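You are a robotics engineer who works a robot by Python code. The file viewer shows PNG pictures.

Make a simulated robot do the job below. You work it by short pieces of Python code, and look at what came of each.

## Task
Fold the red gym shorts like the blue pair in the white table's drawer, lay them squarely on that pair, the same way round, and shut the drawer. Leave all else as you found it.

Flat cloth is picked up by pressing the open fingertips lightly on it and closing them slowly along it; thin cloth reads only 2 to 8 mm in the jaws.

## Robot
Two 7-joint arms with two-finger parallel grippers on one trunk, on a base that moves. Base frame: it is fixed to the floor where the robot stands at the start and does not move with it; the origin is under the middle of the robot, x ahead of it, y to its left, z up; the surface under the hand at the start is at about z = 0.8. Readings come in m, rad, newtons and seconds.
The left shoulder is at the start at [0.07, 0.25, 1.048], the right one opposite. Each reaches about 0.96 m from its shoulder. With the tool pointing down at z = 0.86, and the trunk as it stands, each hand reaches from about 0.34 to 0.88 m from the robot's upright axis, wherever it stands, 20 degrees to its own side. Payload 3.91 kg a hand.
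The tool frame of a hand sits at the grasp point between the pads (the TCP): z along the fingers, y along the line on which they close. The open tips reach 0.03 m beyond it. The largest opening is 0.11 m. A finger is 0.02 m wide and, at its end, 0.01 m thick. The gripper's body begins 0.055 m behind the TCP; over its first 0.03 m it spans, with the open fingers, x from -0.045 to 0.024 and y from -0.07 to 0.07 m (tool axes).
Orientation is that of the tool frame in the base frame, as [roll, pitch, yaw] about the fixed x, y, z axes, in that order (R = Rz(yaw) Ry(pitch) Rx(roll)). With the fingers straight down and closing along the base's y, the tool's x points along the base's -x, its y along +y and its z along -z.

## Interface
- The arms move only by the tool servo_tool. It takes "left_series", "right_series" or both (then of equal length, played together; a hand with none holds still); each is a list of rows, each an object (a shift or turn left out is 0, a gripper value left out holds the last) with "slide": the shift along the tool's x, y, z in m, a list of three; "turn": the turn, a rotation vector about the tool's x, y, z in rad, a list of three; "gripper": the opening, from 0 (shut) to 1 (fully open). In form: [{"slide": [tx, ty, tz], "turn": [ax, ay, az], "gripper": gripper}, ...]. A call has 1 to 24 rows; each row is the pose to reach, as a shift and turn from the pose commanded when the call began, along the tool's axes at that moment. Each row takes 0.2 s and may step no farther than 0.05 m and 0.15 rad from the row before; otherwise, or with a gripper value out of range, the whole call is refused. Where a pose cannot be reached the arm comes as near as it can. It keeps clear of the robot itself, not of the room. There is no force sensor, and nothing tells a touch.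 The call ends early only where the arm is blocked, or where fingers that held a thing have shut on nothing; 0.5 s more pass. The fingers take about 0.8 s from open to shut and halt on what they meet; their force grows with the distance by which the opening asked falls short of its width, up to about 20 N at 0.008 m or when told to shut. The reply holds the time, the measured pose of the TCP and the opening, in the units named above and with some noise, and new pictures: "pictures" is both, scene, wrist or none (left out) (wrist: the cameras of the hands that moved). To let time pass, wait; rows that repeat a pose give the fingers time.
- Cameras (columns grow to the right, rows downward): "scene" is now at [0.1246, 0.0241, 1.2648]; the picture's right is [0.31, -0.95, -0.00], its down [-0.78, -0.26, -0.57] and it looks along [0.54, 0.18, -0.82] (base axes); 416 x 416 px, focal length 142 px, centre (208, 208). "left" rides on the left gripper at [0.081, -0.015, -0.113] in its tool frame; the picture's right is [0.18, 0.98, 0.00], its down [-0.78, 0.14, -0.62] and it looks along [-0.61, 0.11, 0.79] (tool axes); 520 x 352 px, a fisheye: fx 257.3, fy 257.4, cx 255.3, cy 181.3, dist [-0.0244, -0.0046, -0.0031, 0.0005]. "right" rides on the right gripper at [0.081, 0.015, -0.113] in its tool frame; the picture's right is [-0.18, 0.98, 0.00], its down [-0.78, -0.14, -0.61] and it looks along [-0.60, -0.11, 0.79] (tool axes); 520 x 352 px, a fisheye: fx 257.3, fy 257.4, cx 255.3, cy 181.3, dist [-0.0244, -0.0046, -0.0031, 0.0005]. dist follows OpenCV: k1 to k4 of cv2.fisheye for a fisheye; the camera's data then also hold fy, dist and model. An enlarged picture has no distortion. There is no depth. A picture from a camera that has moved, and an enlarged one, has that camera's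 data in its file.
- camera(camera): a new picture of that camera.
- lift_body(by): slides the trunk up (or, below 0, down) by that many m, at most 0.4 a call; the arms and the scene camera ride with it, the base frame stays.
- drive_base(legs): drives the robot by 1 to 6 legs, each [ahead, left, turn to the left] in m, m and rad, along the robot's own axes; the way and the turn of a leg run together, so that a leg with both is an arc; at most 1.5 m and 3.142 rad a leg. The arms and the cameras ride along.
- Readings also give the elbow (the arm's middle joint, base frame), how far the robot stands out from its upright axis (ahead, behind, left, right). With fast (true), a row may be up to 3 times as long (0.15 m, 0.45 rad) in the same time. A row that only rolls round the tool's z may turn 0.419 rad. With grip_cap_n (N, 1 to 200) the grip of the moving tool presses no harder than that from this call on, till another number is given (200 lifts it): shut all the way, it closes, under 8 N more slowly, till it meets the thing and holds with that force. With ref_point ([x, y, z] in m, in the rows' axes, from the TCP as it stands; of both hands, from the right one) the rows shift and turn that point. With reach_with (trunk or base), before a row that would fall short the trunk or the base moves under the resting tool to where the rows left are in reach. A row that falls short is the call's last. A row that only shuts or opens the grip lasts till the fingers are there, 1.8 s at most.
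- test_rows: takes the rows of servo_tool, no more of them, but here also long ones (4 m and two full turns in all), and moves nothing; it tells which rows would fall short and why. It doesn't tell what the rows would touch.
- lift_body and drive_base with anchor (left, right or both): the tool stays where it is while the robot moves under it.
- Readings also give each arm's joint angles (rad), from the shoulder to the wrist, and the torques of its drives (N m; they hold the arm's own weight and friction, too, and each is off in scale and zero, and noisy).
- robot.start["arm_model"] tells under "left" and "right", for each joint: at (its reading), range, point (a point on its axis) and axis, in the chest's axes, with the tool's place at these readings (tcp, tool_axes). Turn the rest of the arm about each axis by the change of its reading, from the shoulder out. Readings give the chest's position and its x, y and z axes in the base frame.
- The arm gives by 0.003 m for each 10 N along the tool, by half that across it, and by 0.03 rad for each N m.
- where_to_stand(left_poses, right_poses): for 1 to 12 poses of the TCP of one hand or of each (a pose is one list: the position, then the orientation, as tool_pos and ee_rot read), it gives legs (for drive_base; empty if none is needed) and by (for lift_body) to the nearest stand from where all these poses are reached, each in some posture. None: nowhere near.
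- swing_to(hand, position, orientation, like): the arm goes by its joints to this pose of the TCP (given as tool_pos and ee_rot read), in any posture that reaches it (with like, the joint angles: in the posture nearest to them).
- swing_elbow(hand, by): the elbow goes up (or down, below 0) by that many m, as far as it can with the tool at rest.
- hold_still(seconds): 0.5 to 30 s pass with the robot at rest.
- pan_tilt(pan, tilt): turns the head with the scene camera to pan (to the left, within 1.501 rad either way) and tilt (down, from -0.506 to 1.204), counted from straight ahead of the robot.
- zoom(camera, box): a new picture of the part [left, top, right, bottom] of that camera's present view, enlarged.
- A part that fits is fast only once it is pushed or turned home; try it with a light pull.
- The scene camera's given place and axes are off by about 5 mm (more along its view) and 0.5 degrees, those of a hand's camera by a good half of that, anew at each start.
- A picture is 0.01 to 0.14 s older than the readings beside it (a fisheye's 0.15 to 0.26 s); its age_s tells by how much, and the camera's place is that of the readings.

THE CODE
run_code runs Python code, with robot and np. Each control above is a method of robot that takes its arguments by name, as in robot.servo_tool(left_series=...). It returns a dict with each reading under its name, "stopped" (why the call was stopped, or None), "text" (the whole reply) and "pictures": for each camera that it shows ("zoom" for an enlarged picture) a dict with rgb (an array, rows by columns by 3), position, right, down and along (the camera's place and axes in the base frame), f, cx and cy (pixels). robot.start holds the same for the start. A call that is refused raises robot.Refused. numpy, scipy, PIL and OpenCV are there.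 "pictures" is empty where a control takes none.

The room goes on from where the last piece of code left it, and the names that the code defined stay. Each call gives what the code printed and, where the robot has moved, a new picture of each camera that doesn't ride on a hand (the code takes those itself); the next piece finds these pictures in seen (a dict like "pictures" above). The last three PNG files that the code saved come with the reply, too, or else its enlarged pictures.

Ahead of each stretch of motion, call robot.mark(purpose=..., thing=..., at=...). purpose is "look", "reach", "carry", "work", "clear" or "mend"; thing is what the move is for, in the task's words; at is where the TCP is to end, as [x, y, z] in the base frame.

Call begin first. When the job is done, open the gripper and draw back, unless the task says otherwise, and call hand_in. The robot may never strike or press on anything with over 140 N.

Request:
begin()

```text
The code runs in /workdir/runs/start0.
t: 0.0
left_tool_pos: [0.4301, 0.3169, 0.9871]
left_ee_rot: [3.142, 0.002, -3.135]
left_width: 0.1099
left_joint angles: [2.073, 1.199, -1.742, 2.204, 1.888, -1.702, 1.016]
left_joint torques: [15.75, -6.97, 9.13, -1.6, 0.1, -0.07, -0.05]
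left_elbow: [0.2151, 0.6161, 1.124]
right_tool_pos: [0.5668, -0.1123, 1.042]
right_ee_rot: [3.138, 0.005, -3.14]
right_width: 0.1099
right_joint angles: [1.963, 0.546, -1.613, 1.684, -1.223, 1.686, -1.991]
right_joint torques: [21.68, -1.68, 8.56, -2.23, 0.05, 0.01, -0.01]
right_elbow: [0.395, -0.441, 1.1822]
trunk travel left (down, up): [-0.483, 0.457]
robot x, y, heading: [-0.002, -0.0016, -0.001]
stands out: [0.62, 0.29, 0.69, 0.51]
chest position: [0.0036, 0.001, 1.0479]
chest axes: [[1.0, 0.0, -0.0035], [0.0, 1.0, -0.0008], [0.0035, 0.0008, 1.0]]
head pan, tilt: [0.318, 0.965]
at 0 s; pictures: scene
```

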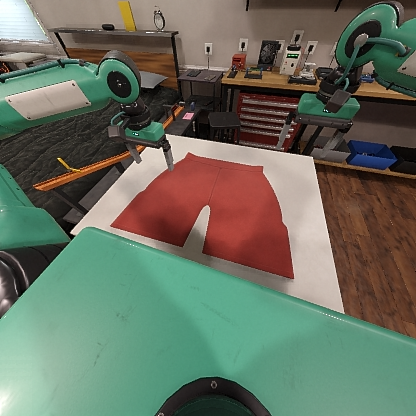

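```python
from PIL import Image
import json
print(robot.start.keys())
print(robot.start['text'])
print(robot.start['arm_model'])
def save(p,name,s=1):
    im=Image.fromarray(p['rgb'])
    if s!=1: im=im.resize((int(im.width*s),int(im.height*s)),Image.LANCZOS)
    im.save(name)
P={}
for c in ['scene','left','right']:
    r=robot.camera(camera=c)
    p=r['pictures'][c]; P[c]=p
    print(c,{k:v for k,v in p.items() if k!='rgb'})
    save(p,c+'.png',2)
```

```text
dict_keys(['stopped', 'text', 't', 'left_tool_pos', 'left_ee_rot', 'left_width', 'left_joint angles', 'left_joint torques', 'left_elbow', 'right_tool_pos', 'right_ee_rot', 'right_width', 'right_joint angles', 'right_joint torques', 'right_elbow', 'trunk travel left (down, up)', 'robot x, y, heading', 'stands out', 'chest position', 'chest axes', 'head pan, tilt', 'pictures', 'arm_model'])
t: 0.0
left_tool_pos: [0.4301, 0.3169, 0.9871]
left_ee_rot: [3.142, 0.002, -3.135]
left_width: 0.1099
left_joint angles: [2.073, 1.199, -1.742, 2.204, 1.888, -1.702, 1.016]
left_joint torques: [15.75, -6.97, 9.13, -1.6, 0.1, -0.07, -0.05]
left_elbow: [0.2151, 0.6161, 1.124]
right_tool_pos: [0.5668, -0.1123, 1.042]
right_ee_rot: [3.138, 0.005, -3.14]
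right_width: 0.1099
right_joint angles: [1.963, 0.546, -1.613, 1.684, -1.223, 1.686, -1.991]
right_joint torques: [21.68, -1.68, 8.56, -2.23, 0.05, 0.01, -0.01]
right_elbow: [0.395, -0.441, 1.1822]
trunk travel left (down, up): [-0.483, 0.457]
robot x, y, heading: [-0.002, -0.0016, -0.001]
stands out: [0.62, 0.29, 0.69, 0.51]
chest position: [0.0036, 0.001, 1.0479]
chest axes: [[1.0, 0.0, -0.0035], [0.0, 1.0, -0.0008], [0.0035, 0.0008, 1.0]]
head pan, tilt: [0.318, 0.965]
{'left': {'at': [2.07275, 1.19991, -1.74219, 2.20365, 1.88827, -1.70117, 1.01543], 'range': [[-1.15192, 2.96706], [-0.40143, 2.56563], [-2.56563, 2.56563], [0.03491, 2.51327], [-2.86234, 2.86234], [-2.00713, 2.00713], [-3.00197, 3.00197]], 'point': [[0.0663, 0.1735, 0.0007], [0.0663, 0.2491, 0.0008], [0.1044, 0.361, 0.0219], [0.2109, 0.6147, 0.0772], [0.2889, 0.5262, 0.0993], [0.4215, 0.315, 0.133], [0.4219, 0.315, 0.078]], 'axis': [[0.0, -1.0, -0.0008], [-0.4842, -0.0007, 0.875], [-0.3172, -0.9318, -0.1763], [0.3379, 0.0626, -0.9391], [-0.527, 0.8393, -0.1337], [-0.8463, -0.5326, -0.0077], [-0.0085, -0.001, 1.0]], 'slides': [False, False, False, False, False, False, False], 'tcp': [0.4231, 0.3152, -0.057], 'tool_axes': [[-0.9999, -0.0063, -0.0085], [-0.0063, 1.0, 0.0009], [0.0085, 0.001, -1.0]]}, 'right': {'at': [1.96419, 0.54716, -1.61303, 1.68424, -1.22313, 1.68634, -1.99212], 'range': [[-1.15192, 2.96706], [-0.40143, 2.56563], [-2.56563, 2.56563], [0.03491, 2.51327], [-2.86234, 2.86234], [-2.00713, 2.00713], [-3.00197, 3.00197]], 'point': [[0.0663, -0.1753, 0.0004], [0.0663, -0.2509, 0.0004], [0.1608, -0.3133, 0.0399], [0.3913, -0.442, 0.1355], [0.4558, -0.3431, 0.1571], [0.5573, -0.115, 0.1884], [0.5579, -0.1147, 0.1334]], 'axis': [[0.0, -1.0, -0.0008], [0.3865, 0.0008, -0.9223], [0.7876, -0.5205,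 0.3297], [-0.366, 0.0353, 0.93], [0.4033, 0.9066, 0.1243], [-0.9132, 0.4074, -0.0084], [0.0114, 0.0049, -0.9999]], 'slides': [False, False, False, False, False, False, False], 'tcp': [0.5594, -0.114, -0.0016], 'tool_axes': [[-0.9999, -0.0017, -0.0114], [-0.0018, 1.0, 0.0049], [0.0114, 0.0049, -0.9999]]}}
scene {'position': array([0.1246, 0.0241, 1.2648]), 'right': array([ 3.119e-01, -9.501e-01, -3.000e-04]), 'down': array([-0.7832, -0.2569, -0.5662]), 'along': array([ 0.5379,  0.1769, -0.8243]), 'f': 142.0, 'cx': 208.0, 'cy': 208.0, 'age_s': 0.042}
left {'position': array([0.3497, 0.3008, 1.0992]), 'right': array([-0.184 ,  0.983 , -0.0021]), 'down': array([0.7734, 0.1461, 0.6169]), 'along': array([ 0.6067,  0.1119, -0.787 ]), 'f': 257.3, 'cx': 255.3, 'cy': 181.3, 'fy': 257.4, 'dist': array([-0.0244, -0.0046, -0.0031,  0.0005]), 'model': 'fisheye', 'age_s': 0.229}
right {'position': array([ 0.4853, -0.0992,  1.1551]), 'right': array([0.1766, 0.9843, 0.0033]), 'down': array([ 0.7726, -0.1407,  0.619 ]), 'along': array([ 0.6098, -0.1069, -0.7854]), 'f': 257.3, 'cx': 255.3, 'cy': 181.3, 'fy': 257.4, 'dist': array([-0.0244, -0.0046, -0.0031,  0.0005]), 'model': 'fisheye', 'age_s': 0.252}
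at 0 s; pictures: scene.png, left.png, right.png
```

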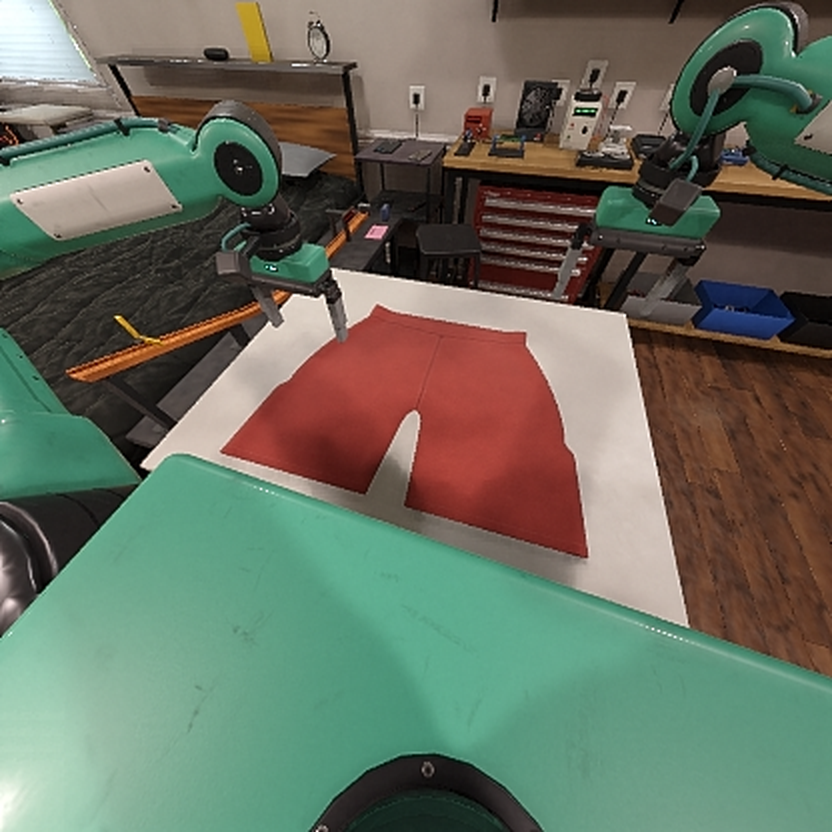

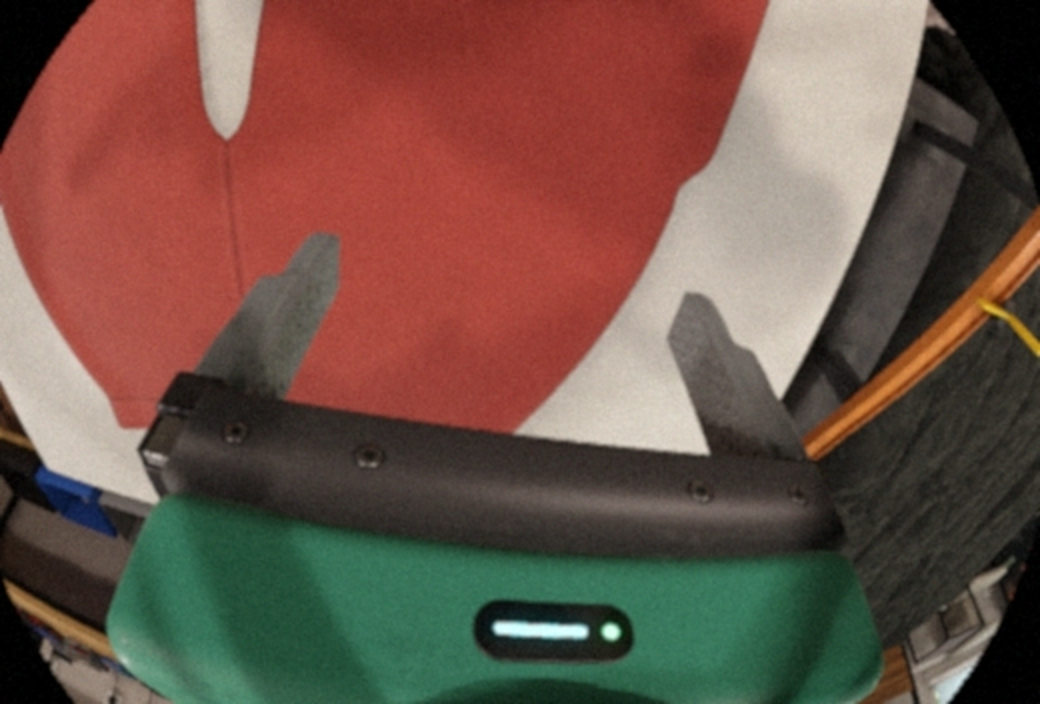

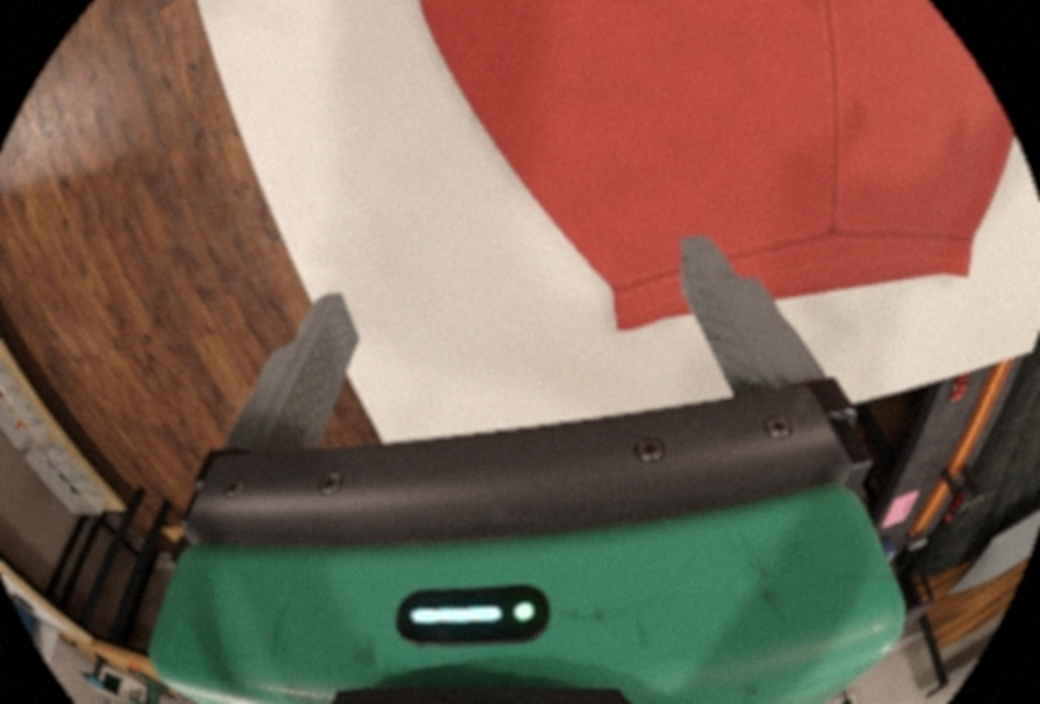

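```python
import cv2
from scipy.spatial.transform import Rotation as Rot
def ray(p,u,v):
    x=(u-p['cx'])/p['f']; y=(v-p['cy'])/p.get('fy',p['f'])
    if p.get('model')=='fisheye':
        td=np.hypot(x,y); k=p['dist']; t=td
        for _ in range(20):
            f=t*(1+k[0]*t**2+k[1]*t**4+k[2]*t**6+k[3]*t**8)-td
            df=1+3*k[0]*t**2+5*k[1]*t**4+7*k[2]*t**6+9*k[3]*t**8
            t-=f/df
        s=np.sin(t)/max(td,1e-9)
        d=p['right']*x*s+p['down']*y*s+p['along']*np.cos(t)
    else:
        d=p['right']*x+p['down']*y+p['along']
    return d/np.linalg.norm(d)
def onz(p,u,v,z):
    d=ray(p,u,v); return p['position']+d*(z-p['position'][2])/d[2]
def onplane(p,u,v,pt,n):
    d=ray(p,u,v); n=np.array(n,float); return p['position']+d*((np.array(pt)-p['position'])@n)/(d@n)
def proj(p,X):
    X=np.asarray(X,float)-p['position']
    x=X@p['right']; y=X@p['down']; z=X@p['along']
    if p.get('model')=='fisheye':
        r=np.hypot(x,y); t=np.arctan2(r,z); k=p['dist']
        td=t*(1+k[0]*t**2+k[1]*t**4+k[2]*t**6+k[3]*t**8)
        s=td/np.maximum(r,1e-9)
        u=p['cx']+p['f']*x*s; v=p['cy']+p['fy']*y*s
        bad=t>1.4
    else:
        u=p['cx']+p['f']*x/z; v=p['cy']+p.get('fy',p['f'])*y/z; bad=z<=0
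    return np.where(bad,-999,u),np.where(bad,-999,v)
def tri(obs):
    A=np.zeros((3,3)); b=np.zeros(3)
    for p,u,v in obs:
        d=ray(p,u,v); M=np.eye(3)-np.outer(d,d); A+=M; b+=M@p['position']
    X=np.linalg.solve(A,b)
    res=[np.linalg.norm(np.cross(X-p['position'],ray(p,u,v))) for p,u,v in obs]
    return X,np.round(res,4)
def ortho(p,z,xr=(0.1,0.95),yr=(-0.35,0.65),res=0.001,grid=0.05,name=None):
    xs=np.arange(xr[1],xr[0],-res); ys=np.arange(yr[1],yr[0],-res)
    Y,X=np.meshgrid(ys,xs)
    u,v=proj(p,np.stack([X,Y,np.full_like(X,z)],-1))
    im=cv2.remap(p['rgb'],u.astype(np.float32),v.astype(np.float32),cv2.INTER_CUBIC)
    raw=im.copy()
    if grid:
        ov=im.copy()
        for gx in np.arange(np.ceil(xr[0]/grid)*grid,xr[1],grid):
            r=int(round((xr[1]-gx)/res)); cv2.line(ov,(0,r),(im.shape[1],r),(0,255,255),1)
        for gy in np.arange(np.ceil(yr[0]/grid)*grid,yr[1],grid):
            c=int(round((yr[1]-gy)/res)); cv2.line(ov,(c,0),(c,im.shape[0]),(0,255,255),1)
        im=cv2.addWeighted(im,0.75,ov,0.25,0)
        for gx in np.arange(np.ceil(xr[0]/grid)*grid,xr[1],grid):
            r=int(round((xr[1]-gx)/res)); cv2.putText(im,'%.2f'%gx,(2,r-2),0,0.4,(255,255,0),1)
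        for gy in np.arange(np.ceil(yr[0]/grid)*grid,yr[1],grid):
            c=int(round((yr[1]-gy)/res)); cv2.putText(im,'%.2f'%gy,(c+1,12),0,0.38,(255,255,0),1)
    if name: Image.fromarray(im).save(name)
    return raw
def zoom(c,box,name=None,s=1):
    r=robot.zoom(camera=c,box=box); p=r['pictures']['zoom']
    if name: save(p,name,s)
    return p
Z0=zoom('scene',[60,110,360,410],'z0.png',2)
print(Z0['rgb'].shape,{k:v for k,v in Z0.items() if k!='rgb'})
ortho(Z0,0.8,name='o0.png')
print(tri([(P['scene'],207.5,205),(P['left'],113.5,69.5)]))
print(tri([(P['scene'],262.5,166),(P['right'],309.5,165),(P['left'],60,214)]))
print(tri([(P['scene'],189,152.5),(P['right'],484,137.5)]))
```

```text
(416, 416, 3) {'position': array([0.1246, 0.0241, 1.2648]), 'right': array([ 3.119e-01, -9.501e-01, -3.000e-04]), 'down': array([-0.7832, -0.2569, -0.5662]), 'along': array([ 0.5379,  0.1769, -0.8243]), 'f': 196.9, 'cx': 205.2, 'cy': 135.9, 'age_s': 0.042}
(array([0.43702237, 0.13065092, 0.80194933]), array([0.0026, 0.0026]))
(array([ 0.73753393, -0.0519619 ,  0.80976342]), array([0.0021, 0.0015, 0.0011]))
(array([0.70528683, 0.31751175, 0.83211731]), array([0.0033, 0.0033]))
at 0 s; pictures: z0.png, o0.png
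```

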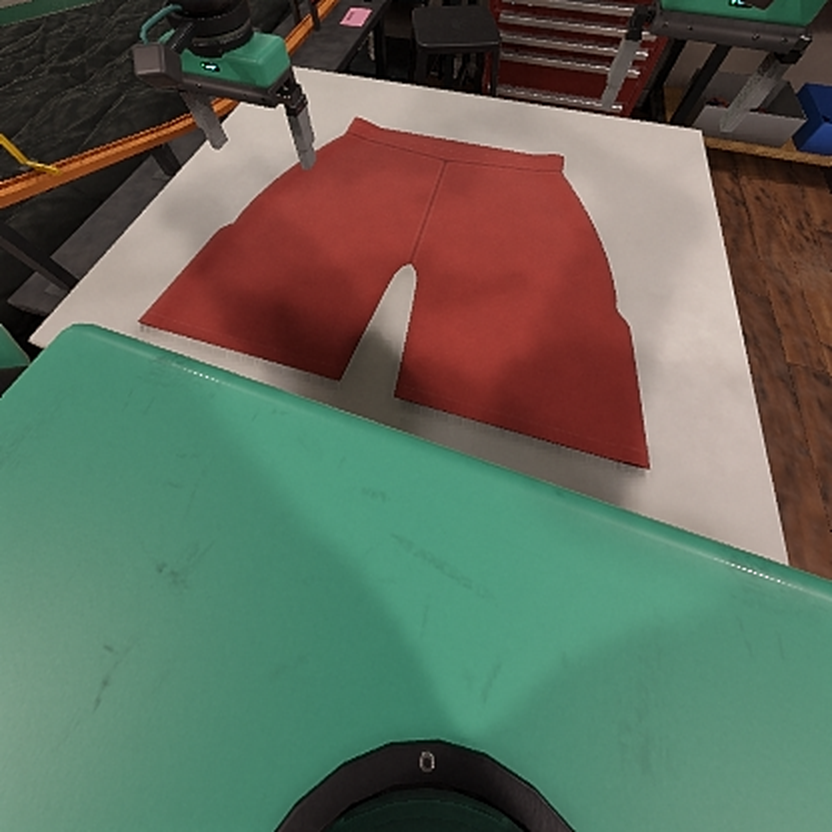

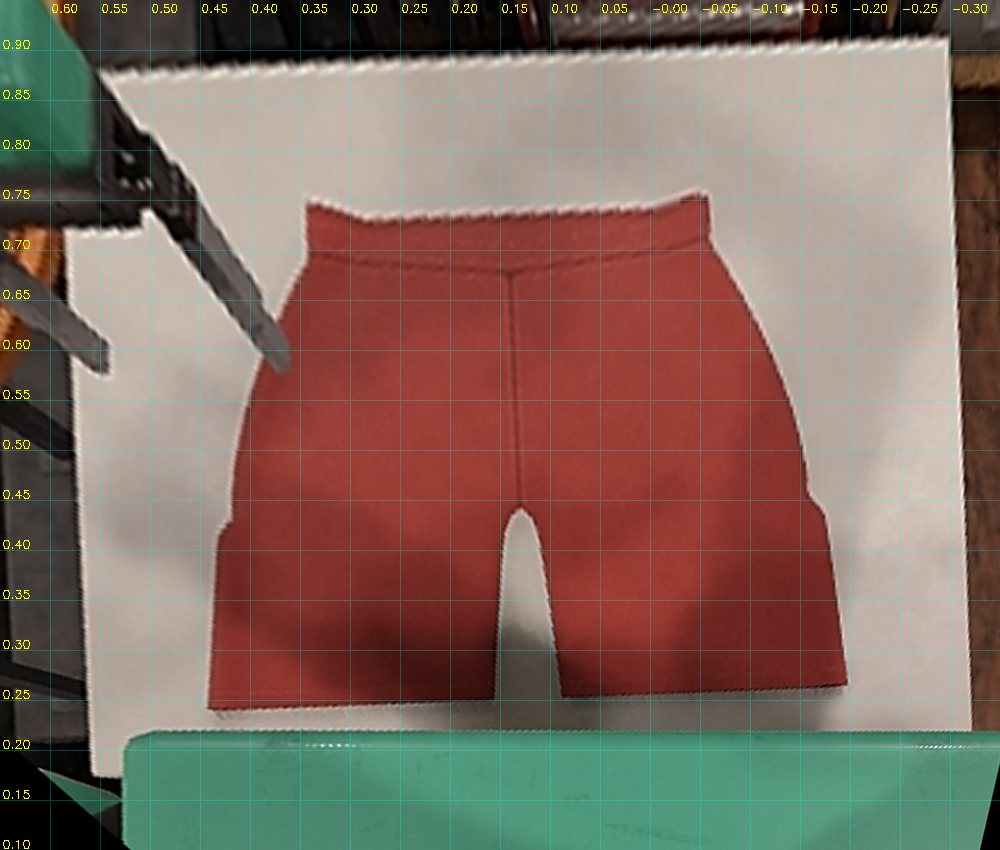

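```python
Z1=zoom('scene',[100,120,310,330],'z1.png',2)
ZL=zoom('left',[60,20,400,250]); ZR=zoom('right',[200,0,500,200])
robot.mark(purpose="look",thing="the white table's drawer",at=[0.0,0.317,0.987])
r=robot.drive_base(legs=[[-0.42,0.0,0.0]])
print(r['text'])
save(r['pictures']['scene'],'scene.png',2)
```

```text
t: 3.2
left_tool_pos: [0.0084, 0.318, 0.9871]
left_ee_rot: [-3.14, 0.0, -3.131]
left_width: 0.1099
left_joint angles: [2.072, 1.201, -1.742, 2.203, 1.888, -1.702, 1.014]
left_joint torques: [15.34, -7.16, 8.99, -2.05, 0.11, -0.07, -0.02]
left_elbow: [-0.2081, 0.616, 1.124]
right_tool_pos: [0.1466, -0.1108, 1.042]
right_ee_rot: [3.14, 0.003, -3.136]
right_width: 0.1099
right_joint angles: [1.963, 0.546, -1.613, 1.682, -1.223, 1.688, -1.993]
right_joint torques: [21.83, -3.08, 8.83, -2.84, 0.2, 0.03, 0.02]
right_elbow: [-0.0242, -0.4399, 1.1817]
trunk travel left (down, up): [-0.483, 0.457]
robot x, y, heading: [-0.4205, 0.0011, 0.001]
stands out: [0.62, 0.29, 0.69, 0.51]
chest position: [-0.417, 0.0006, 1.0479]
chest axes: [[1.0, 0.0032, -0.0038], [-0.0032, 1.0, -0.0008], [0.0038, 0.0008, 1.0]]
head pan, tilt: [0.318, 0.965]
at 3 s; pictures: scene, z1.png, scene.png
```

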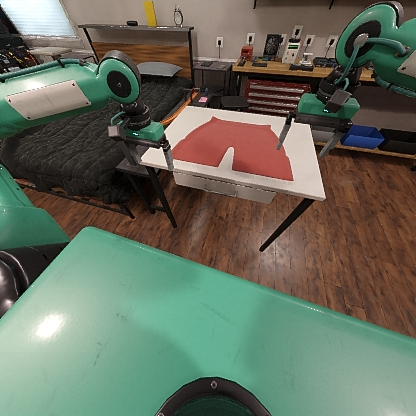

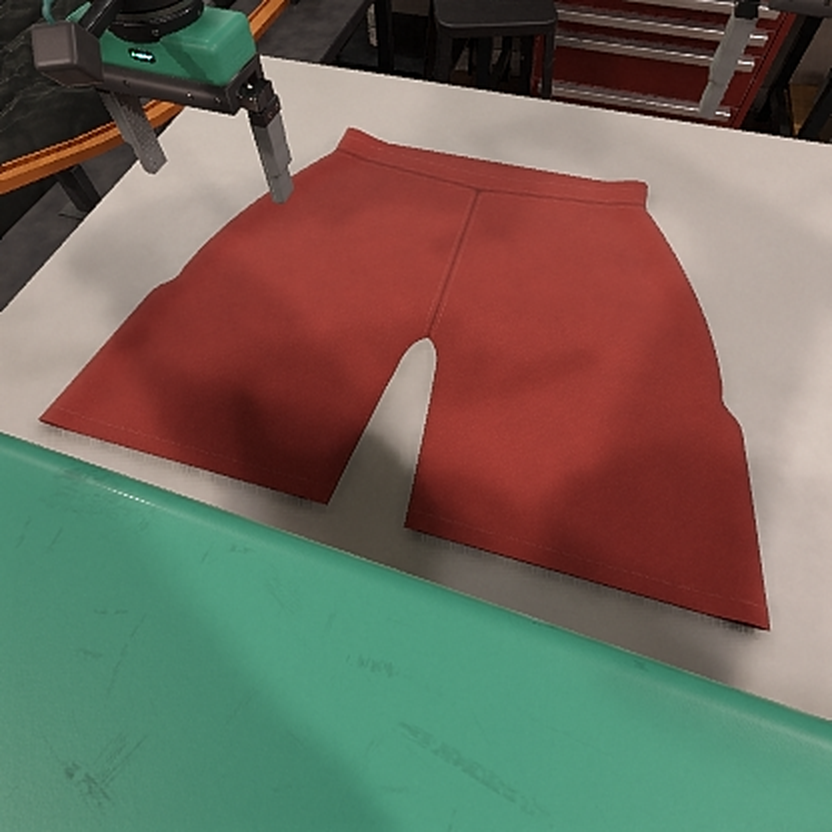

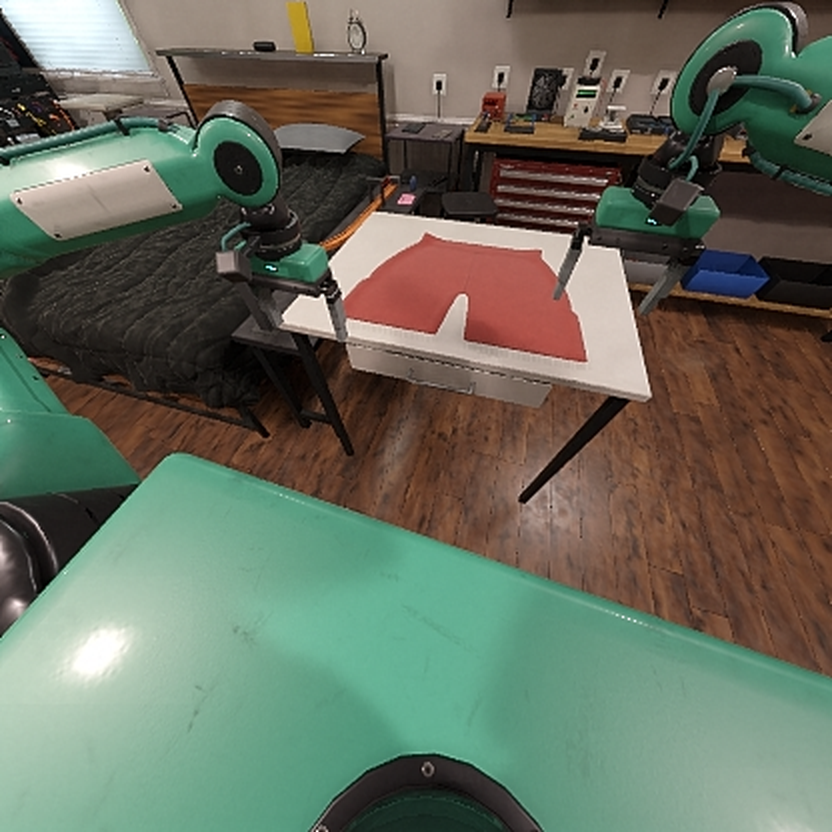

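```python
Z2=zoom('scene',[165,135,285,255],'z2.png',2)
Z3=zoom('scene',[185,160,255,230],'z3.png',2)
P1={}
for c in ['scene','left','right']:
    P1[c]=robot.camera(camera=c)['pictures'][c]
im=np.vstack([P1['left']['rgb'],P1['right']['rgb']])
Image.fromarray(im).resize((1040,1408),Image.LANCZOS).save('w.png')
```

```text
at 3 s; pictures: z2.png, z3.png, w.png
```

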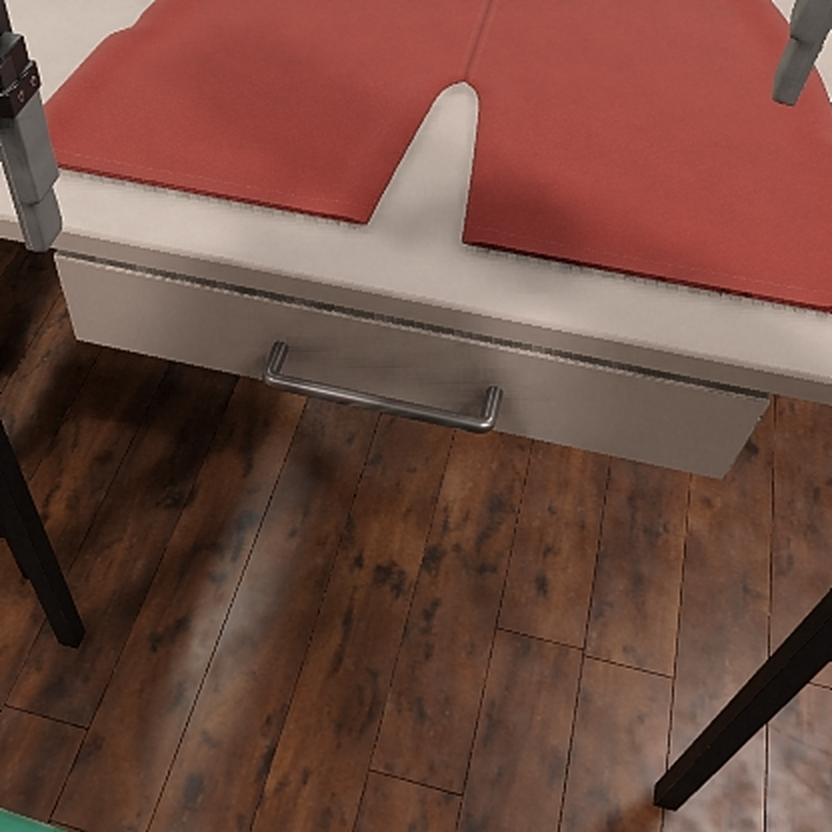

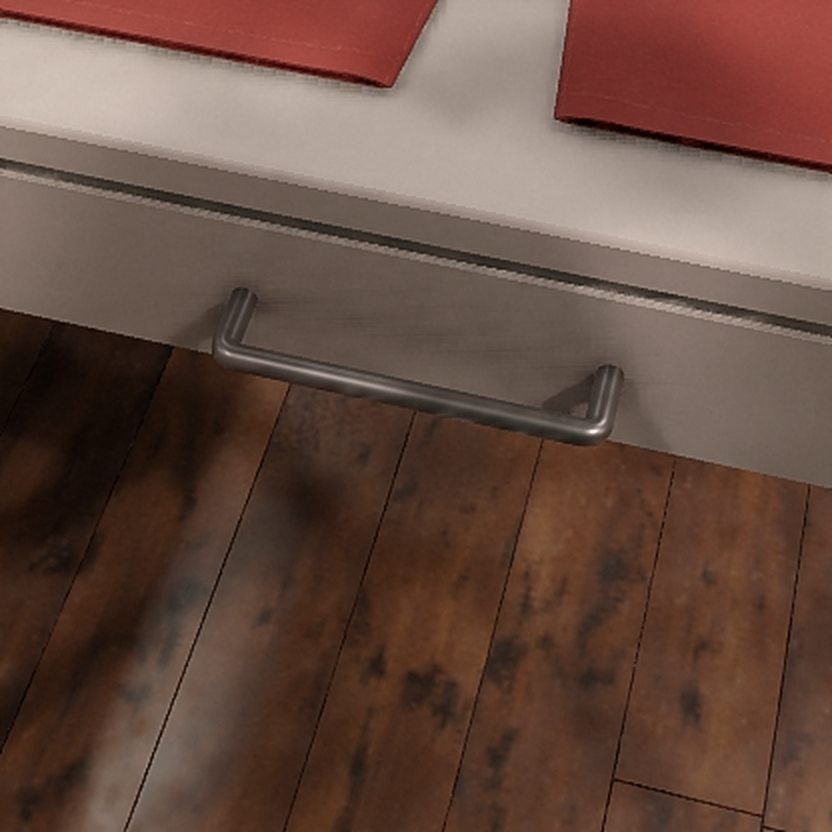

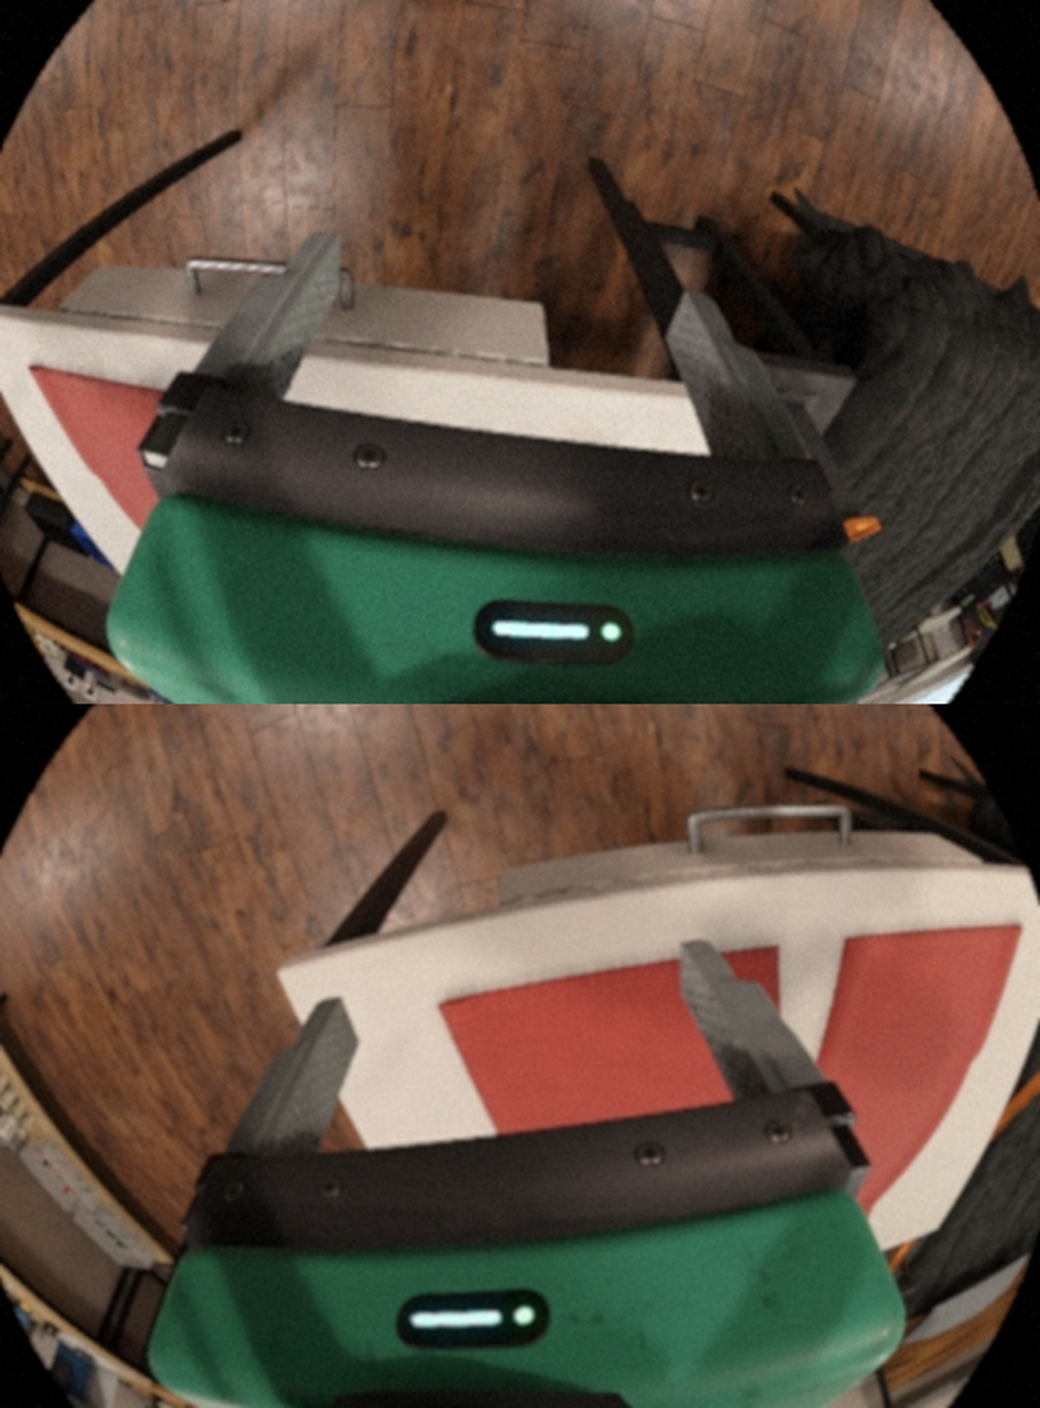

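```python
L,Rr=P1['left'],P1['right']
h=lambda a:(a-0.5)/2
def o2(p,u,v): return (p,h(u),h(v))
print('handle R corner',tri([o2(Z3,597,432),o2(L,191,265),o2(Rr,693,818-704)]))
print('handle L corner',tri([o2(Z3,226,351),o2(L,347,273),o2(Rr,846,811-704)]))
print('handle R base',tri([o2(Z3,611,374),o2(L,197,292),o2(Rr,697,851-704)]))
print('handle L base',tri([o2(Z3,245,296),o2(L,349,306),o2(Rr,846,842-704)]))
print('front bottom R',tri([o2(Z2,723,479),o2(L,100,267),o2(Rr,502,873-704)]))
print('front bottom L',tri([o2(Z2,78,340),o2(L,543,304),o2(Rr,937,837-704)]))
print('front top R',tri([o2(Z2,768,399),o2(L,60,304),o2(Rr,499,903-704)]))
print('front top L',tri([o2(Z2,55,255),o2(L,549,361)]))
print('table near R',tri([o2(P1['scene'],651,396),o2(Rr,278,971-704)]))
print('hem outer R',tri([o2(P1['scene'],587,362),o2(Rr,441,1005-704),o2(L,31,366),o2(Z1,770,629)]))
print('hem inner R',tri([o2(Z3,555,119),o2(Rr,779,946-704),o2(Z1,405,526)]))
print('hem inner L',tri([o2(Z3,392,86),o2(Rr,846,939-704),o2(Z1,328,503)]))
print('hem outer L',tri([o2(Rr,1020,926-704),o2(Z1,40,421)]))
print('crotch',tri([o2(Z2,463,81),o2(Z1,424,338),o2(P['left'],227,139)]))
Z4=zoom('scene',[135,85,335,285],'z4.png',2)
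ortho(Z4,0.8,name='o0.png')
```

```text
handle R corner (array([0.15841926, 0.0402417 , 0.72842533]), array([0.0038, 0.0024, 0.0025]))
handle L corner (array([0.14908924, 0.19928859, 0.73062945]), array([0.0057, 0.0052, 0.0038]))
handle R base (array([0.18893505, 0.04191579, 0.72881421]), array([0.0049, 0.0036, 0.0027]))
handle L base (array([0.18149191, 0.20153555, 0.73029379]), array([0.0054, 0.0047, 0.003 ]))
front bottom R (array([ 0.19924457, -0.13206999,  0.68687842]), array([0.0031, 0.002 , 0.0031]))
front bottom L (array([0.17523747, 0.37465838, 0.68992204]), array([0.0068, 0.0064, 0.006 ]))
front top R (array([ 0.19976796, -0.13213555,  0.76990483]), array([0.0043, 0.0047, 0.0019]))
front top L (array([0.18599166, 0.37993467, 0.76091341]), array([0.0051, 0.0051]))
table near R (array([ 0.20585751, -0.31862043,  0.80299016]), array([0.0022, 0.0022]))
hem outer R (array([ 0.26580762, -0.19319809,  0.80314806]), array([0.0027, 0.0036, 0.0023, 0.0028]))
hem inner R (array([0.25012845, 0.08710326, 0.80701993]), array([0.0024, 0.003 , 0.0021]))
hem inner L (array([0.24725696, 0.15442298, 0.80884324]), array([0.0025, 0.0036, 0.0028]))
hem outer L (array([0.23364322, 0.42234327, 0.81925334]), array([0.0017, 0.0017]))
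crotch (array([0.43529079, 0.13087137, 0.80552678]), array([0.0029, 0.0004, 0.0031]))
at 3 s; pictures: z4.png, o0.png
```

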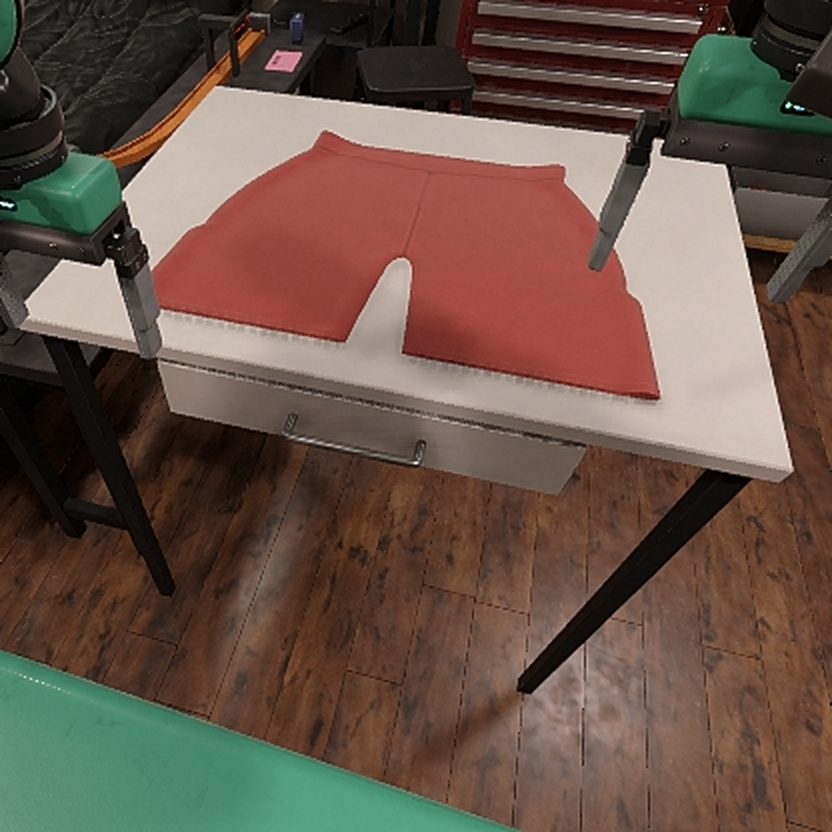

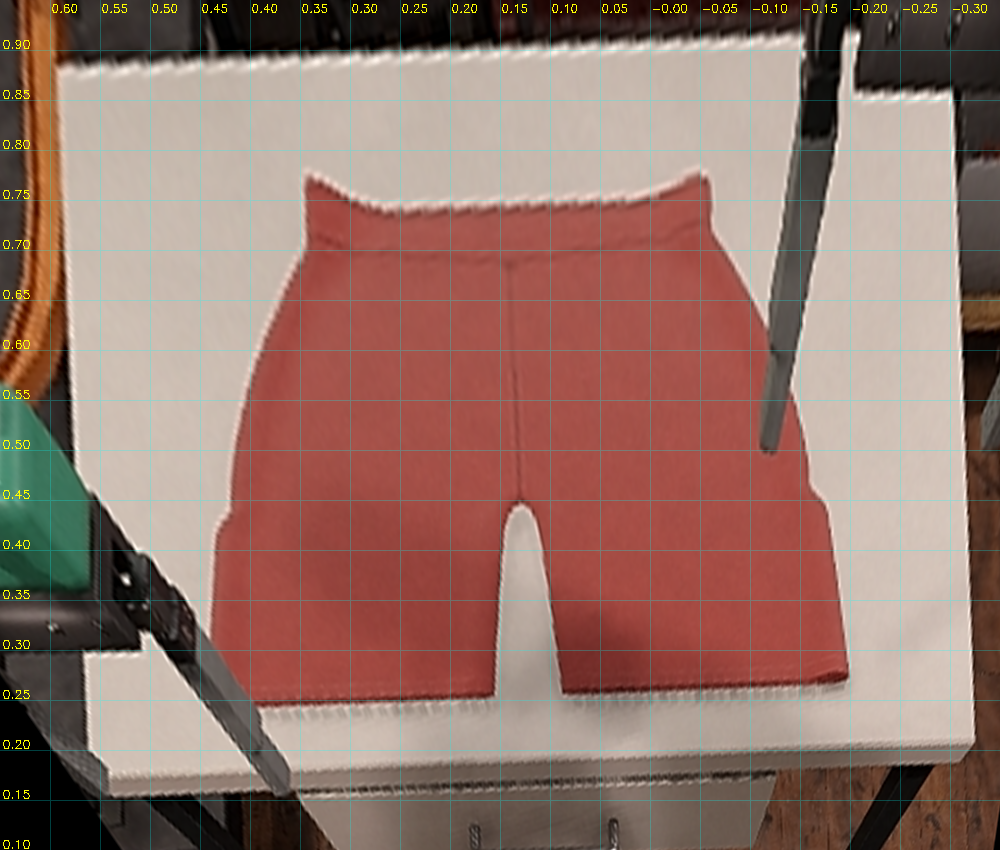

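```python
from scipy.spatial.transform import Slerp
ST={'r':r}
def upd(r):
    ST['r']=r; return r
def meas(hand):
    r=ST['r']; return np.array(r[hand+'_tool_pos'],float),Rot.from_euler('xyz',r[hand+'_ee_rot'])
CMD={}
def sync(hand=None):
    for hd in ([hand] if hand else ['left','right']): CMD[hd]=meas(hd)
sync()
def mkR(z,y):
    z=np.array(z,float); z/=np.linalg.norm(z); y=np.array(y,float); y=y-z*(y@z); y/=np.linalg.norm(y)
    return Rot.from_matrix(np.stack([np.cross(y,z),y,z],1))
def torows(hand,poses):
    p0,R0=CMD[hand]; rows=[]
    for q in poses:
        p,R=q[0],q[1]
        row={'slide':[float(a) for a in R0.inv().apply(np.array(p)-p0)],'turn':[float(a) for a in (R0.inv()*R).as_rotvec()]}
        if len(q)>2 and q[2] is not None: row['gripper']=float(np.clip(q[2],0,1))
        rows.append(row)
    return rows
def interp(a,b,n,g0=None,g1=None,ease=False):
    s=Slerp([0,1],Rot.concatenate([a[1],b[1]])); out=[]
    for i in range(1,n+1):
        t=i/n
        if ease: t=0.5*t+0.5*(3*t*t-2*t**3)
        g=None if g1 is None else (g1 if g0 is None else g0+(g1-g0)*t)
        out.append((np.array(a[0])*(1-t)+np.array(b[0])*t,s(t),g))
    return out
def nsteps(a,b,v=0.045,w=0.135):
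    return max(1,int(np.ceil(max(np.linalg.norm(np.array(a[0])-np.array(b[0]))/v,(a[1].inv()*b[1]).magnitude()/w))))
def path(start,wps,v=0.045,w=0.135):
    out=[]; a=start
    for b in wps:
        vv=b[3] if len(b)>3 else v
        out+=interp(a,b,nsteps(a,b,vv,w),None,b[2] if len(b)>2 else None); a=b
    return out
def brief(r):
    print('t',r['t'],'stopped',r['stopped'])
    for hd in ['left','right']:
        print(hd,r[hd+'_tool_pos'],r[hd+'_ee_rot'],'w',r[hd+'_width'],'q',r[hd+'_joint angles'],'tq',r[hd+'_joint torques'],'elb',r[hd+'_elbow'])
    print('base',r['robot x, y, heading'],'chest',r['chest position'])
def play(left=None,right=None,**kw):
    n=max(len(left or []),len(right or []))
    seqs={}
    for hd,s in (('left',left),('right',right)):
        if s: seqs[hd]=list(s)+[s[-1]]*(n-len(s))
    i=0; nch=int(np.ceil(n/24)); ch=int(np.ceil(n/nch))
    while i<n:
        args={hd+'_series':torows(hd,s[i:i+ch]) for hd,s in seqs.items()}
        r=upd(robot.servo_tool(**args,**kw))
        for hd,s in seqs.items():
            q=s[i:i+ch][-1]; CMD[hd]=(np.array(q[0],float),q[1])
        if r['stopped']:
            print('STOPPED',r['text']); 
            for hd in seqs: sync(hd)
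            return r
        i+=ch
    return r
def test(left=None,right=None):
    args={hd+'_series':torows(hd,s) for hd,s in (('left',left),('right',right)) if s}
    r=robot.test_rows(**args); return r['text']
YAW=0.038
U=np.array([np.cos(YAW),np.sin(YAW),0]); V=np.array([-np.sin(YAW),np.cos(YAW),0]); W=np.array([0,0,1.])
H=np.array([0.154,0.120,0.729])
for hd in ['left','right']:
  for sg in [1,-1]:
    for pit in [25]:
        a=np.radians(pit); z=U*np.cos(a)-W*np.sin(a)
        Rg=mkR(z,sg*W)
        g=H-0.014*z
        print(hd,sg,pit,'xtool',Rg.as_matrix()[:,0].round(2))
        print(test(**{hd:[(g-0.1*z,Rg),(g,Rg),(g-0.1*U,Rg),(g-0.15*U,Rg),(g-0.2*U,Rg),(g-0.25*U,Rg),(g-0.3*U,Rg),(g-0.35*U,Rg)]}))
```

```text
left 1 25 xtool [-0.04  1.    0.  ]
left hand would fall short: row 6, 7, 8 (row 6: the arm would meet the robot's body; short by 0.038 m and 0.0 rad; the last pose is in reach with the trunk moved by 0.05 m; with reach_with the robot looks for a place from which the rows are in reach)
left -1 25 xtool [ 0.04 -1.    0.  ]
left hand would fall short: row 1, 6, 7, 8 (row 1: joint 4 at its end (1 is at the shoulder); short by 0.142 m and 0.925 rad; the last pose is in reach with the trunk moved by 0.05 m; with reach_with the robot looks for a place from which the rows are in reach)
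right 1 25 xtool [-0.04  1.    0.  ]
right hand would fall short: row 6, 7, 8 (row 6: the arm would meet the robot's body; short by 0.036 m and 0.0 rad; the last pose is in reach with the trunk moved by 0.05 m; with reach_with the robot looks for a place from which the rows are in reach)
right -1 25 xtool [ 0.04 -1.    0.  ]
right hand would fall short: row 6, 7, 8 (row 6: the arm would meet the robot's body; short by 0.036 m and 0.0 rad; the last pose is in reach with the trunk moved by 0.05 m; with reach_with the robot looks for a place from which the rows are in reach)
at 3 s; pictures: scene
```

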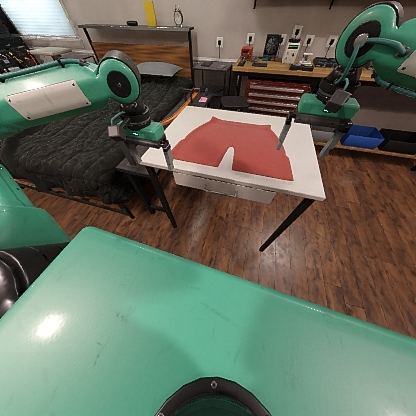

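```python
def drive_to(x,y,th,**kw):
    x0,y0,t0=ST['r']['robot x, y, heading']
    d=np.array([x-x0,y-y0]); dt=th-t0; tm=t0+dt/2
    k=1 if abs(dt)<1e-6 else (dt/2)/np.sin(dt/2)
    a=k*(d[0]*np.cos(tm)+d[1]*np.sin(tm)); l=k*(-d[0]*np.sin(tm)+d[1]*np.cos(tm))
    r=upd(robot.drive_base(legs=[[float(a),float(l),float(dt)]],**kw)); sync(); return r
a=np.radians(25); zg=U*np.cos(a)-W*np.sin(a); Rg=mkR(zg,W)
pre=H-0.014*zg-0.07*zg
robot.mark(purpose="reach",thing="drawer handle",at=list(map(float,pre)))
r=drive_to(-0.56,0.02,YAW); brief(r)
rows=interp(CMD['left'],(pre,Rg),15,1.0,0.42)
print(test(left=rows))
g=H-0.014*zg
print(test(left=[(pre,Rg),(g,Rg)]+[(g-d*U,Rg) for d in (0.1,0.2,0.25,0.3,0.35,0.4)]))
```

```text
t 4.9 stopped None
left [-0.1441, 0.3525, 0.9881] [-3.14, 0.002, -3.095] w 0.1099 q [2.073, 1.201, -1.742, 2.203, 1.89, -1.702, 1.014] tq [15.18, -7.87, 8.98, -2.11, 0.0, 0.05, -0.07] elb [-0.371, 0.6419, 1.1239]
right [0.0103, -0.0708, 1.043] [3.14, 0.005, -3.098] w 0.1099 q [1.963, 0.546, -1.613, 1.684, -1.223, 1.688, -1.991] tq [20.63, -2.88, 8.71, -3.26, -0.06, 0.05, 0.12] elb [-0.1459, -0.4061, 1.183]
base [-0.5575, 0.0202, 0.041] chest [-0.5567, 0.019, 1.0481]
every row is in reach
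left hand would fall short: row 8 (row 8: the arm would meet the robot's body; short by 0.045 m and 0.0 rad; the last pose is in reach with the trunk moved by 0.05 m; with reach_with the robot looks for a place from which the rows are in reach)
at 5 s; pictures: scene
```

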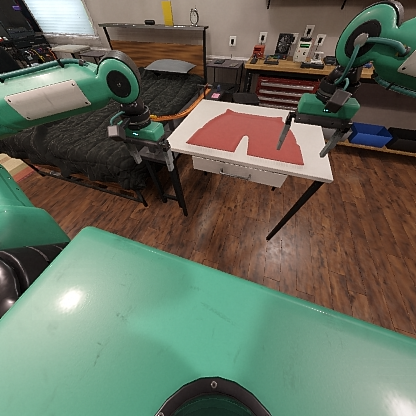

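```python
r=play(left=rows); brief(r)
def cams(*cs):
    return {c:robot.camera(camera=c)['pictures'][c] for c in cs}
def markpts(p,pts,name,s=2):
    im=cv2.resize(p['rgb'],None,fx=s,fy=s,interpolation=cv2.INTER_CUBIC)
    for X in pts:
        u,v=proj(p,X); cv2.drawMarker(im,(int((u+0.5)*s),int((v+0.5)*s)),(0,255,255),cv2.MARKER_CROSS,9,1)
    Image.fromarray(im).save(name)
P2=cams('left')
markpts(P2['left'],[H,H+0.08*V,H-0.08*V,meas('left')[0]],'w.png')
Z5=zoom('scene',[185,130,265,210]); markpts(Z5,[H,H+0.08*V,H-0.08*V,meas('left')[0]],'z.png')
```

```text
t 9.0 stopped None
left [0.0781, 0.1172, 0.7649] [2.008, -0.002, 1.611] w 0.0461 q [1.627, 0.37, -2.197, 1.915, 0.201, -1.344, 0.543] tq [26.23, 0.42, 9.23, 1.28, -0.73, -0.54, -0.07] elb [-0.1271, 0.4159, 1.0558]
right [0.0109, -0.0718, 1.0423] [3.138, 0.004, -3.099] w 0.1099 q [1.969, 0.546, -1.611, 1.684, -1.22, 1.691, -1.99] tq [22.75, -2.0, 8.62, -2.21, 0.08, 0.17, 0.15] elb [-0.1468, -0.4062, 1.182]
base [-0.5574, 0.0202, 0.039] chest [-0.555, 0.0178, 1.0457]
at 9 s; pictures: scene, w.png, z.png
```

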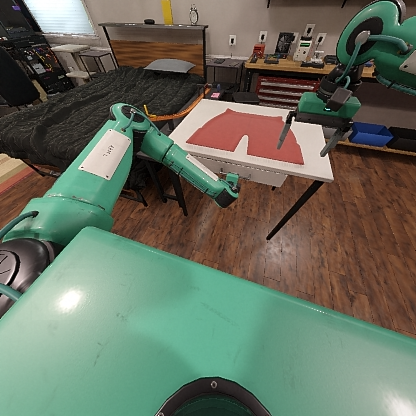

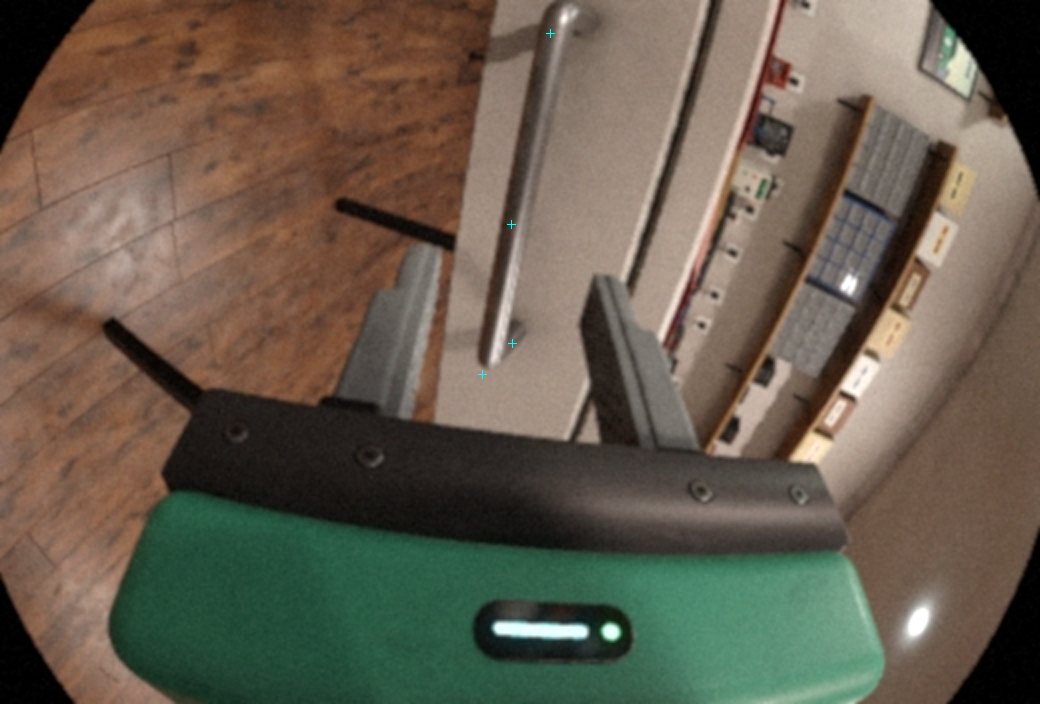

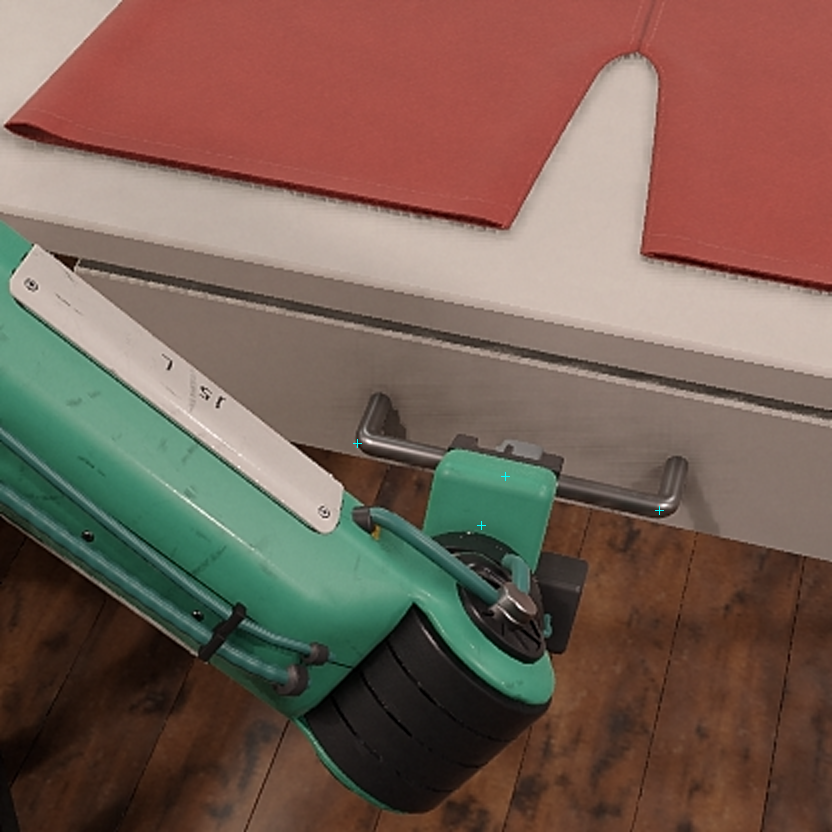

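```python
l2=P2['left']
A,ra=tri([o2(l2,562,16),o2(Z5,366,437),o2(Rr,846,811-704),o2(L,347,273)]);print(A,ra)
B,rb=tri([o2(l2,489,359),o2(Z5,668,506),o2(Rr,693,818-704),o2(L,191,265)]);print(B,rb)
print(tri([o2(l2,516,331),o2(Z5,678,464),o2(Rr,697,851-704),o2(L,197,292)]))
print(tri([o2(l2,585,20),o2(Z5,380,400),o2(Rr,846,842-704),o2(L,349,306)]))
# single view with known length 0.16 along V
dA=ray(l2,h(562),h(16)); dB=ray(l2,h(489),h(359))
s=np.linalg.lstsq(np.stack([dA,-dB],1),0.16*V,rcond=None)[0]
print(l2['position']+s[0]*dA,l2['position']+s[1]*dB)
```

```text
[0.14857328 0.20167237 0.73234473] [0.0057 0.0072 0.0018 0.0051]
[0.16003277 0.04157008 0.72836703] [0.0052 0.0053 0.0018 0.0032]
(array([0.19017069, 0.04345076, 0.72917107]), array([0.0053, 0.0063, 0.0016, 0.0043]))
(array([0.18112603, 0.20409411, 0.730809  ]), array([0.0062, 0.0072, 0.0012, 0.004 ]))
[0.15440082 0.2078419  0.73071694] [0.16018816 0.04795084 0.7299205 ]
at 9 s; pictures: none, as the robot has not moved
```

```python
H=np.array([0.156,0.123,0.730])
g=H-0.014*zg
robot.mark(purpose="reach",thing="drawer handle",at=list(map(float,g)))
rows=interp(CMD['left'],(g,Rg),4,0.42,0.3)+[(g,Rg,0.0)]
r=play(left=rows); brief(r)
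p=cams('left')['left']; markpts(p,[H],'w.png')
```

```text
t 10.7 stopped None
left [0.1431, 0.1226, 0.7349] [2.012, 0.001, 1.613] w 0.0116 q [1.58, 0.335, -2.201, 1.688, 0.188, -1.171, 0.529] tq [31.83, 0.64, 11.11, -0.89, -1.32, -1.01, -0.03] elb [-0.1219, 0.4019, 1.0361]
right [0.0112, -0.0718, 1.0421] [3.138, 0.004, -3.099] w 0.1099 q [1.965, 0.546, -1.604, 1.682, -1.222, 1.696, -1.99] tq [21.74, -1.11, 9.01, -1.86, 0.05, 0.19, 0.21] elb [-0.1461, -0.4059, 1.1791]
base [-0.5575, 0.0202, 0.039] chest [-0.5548, 0.0178, 1.0445]
at 11 s; pictures: scene, w.png
```

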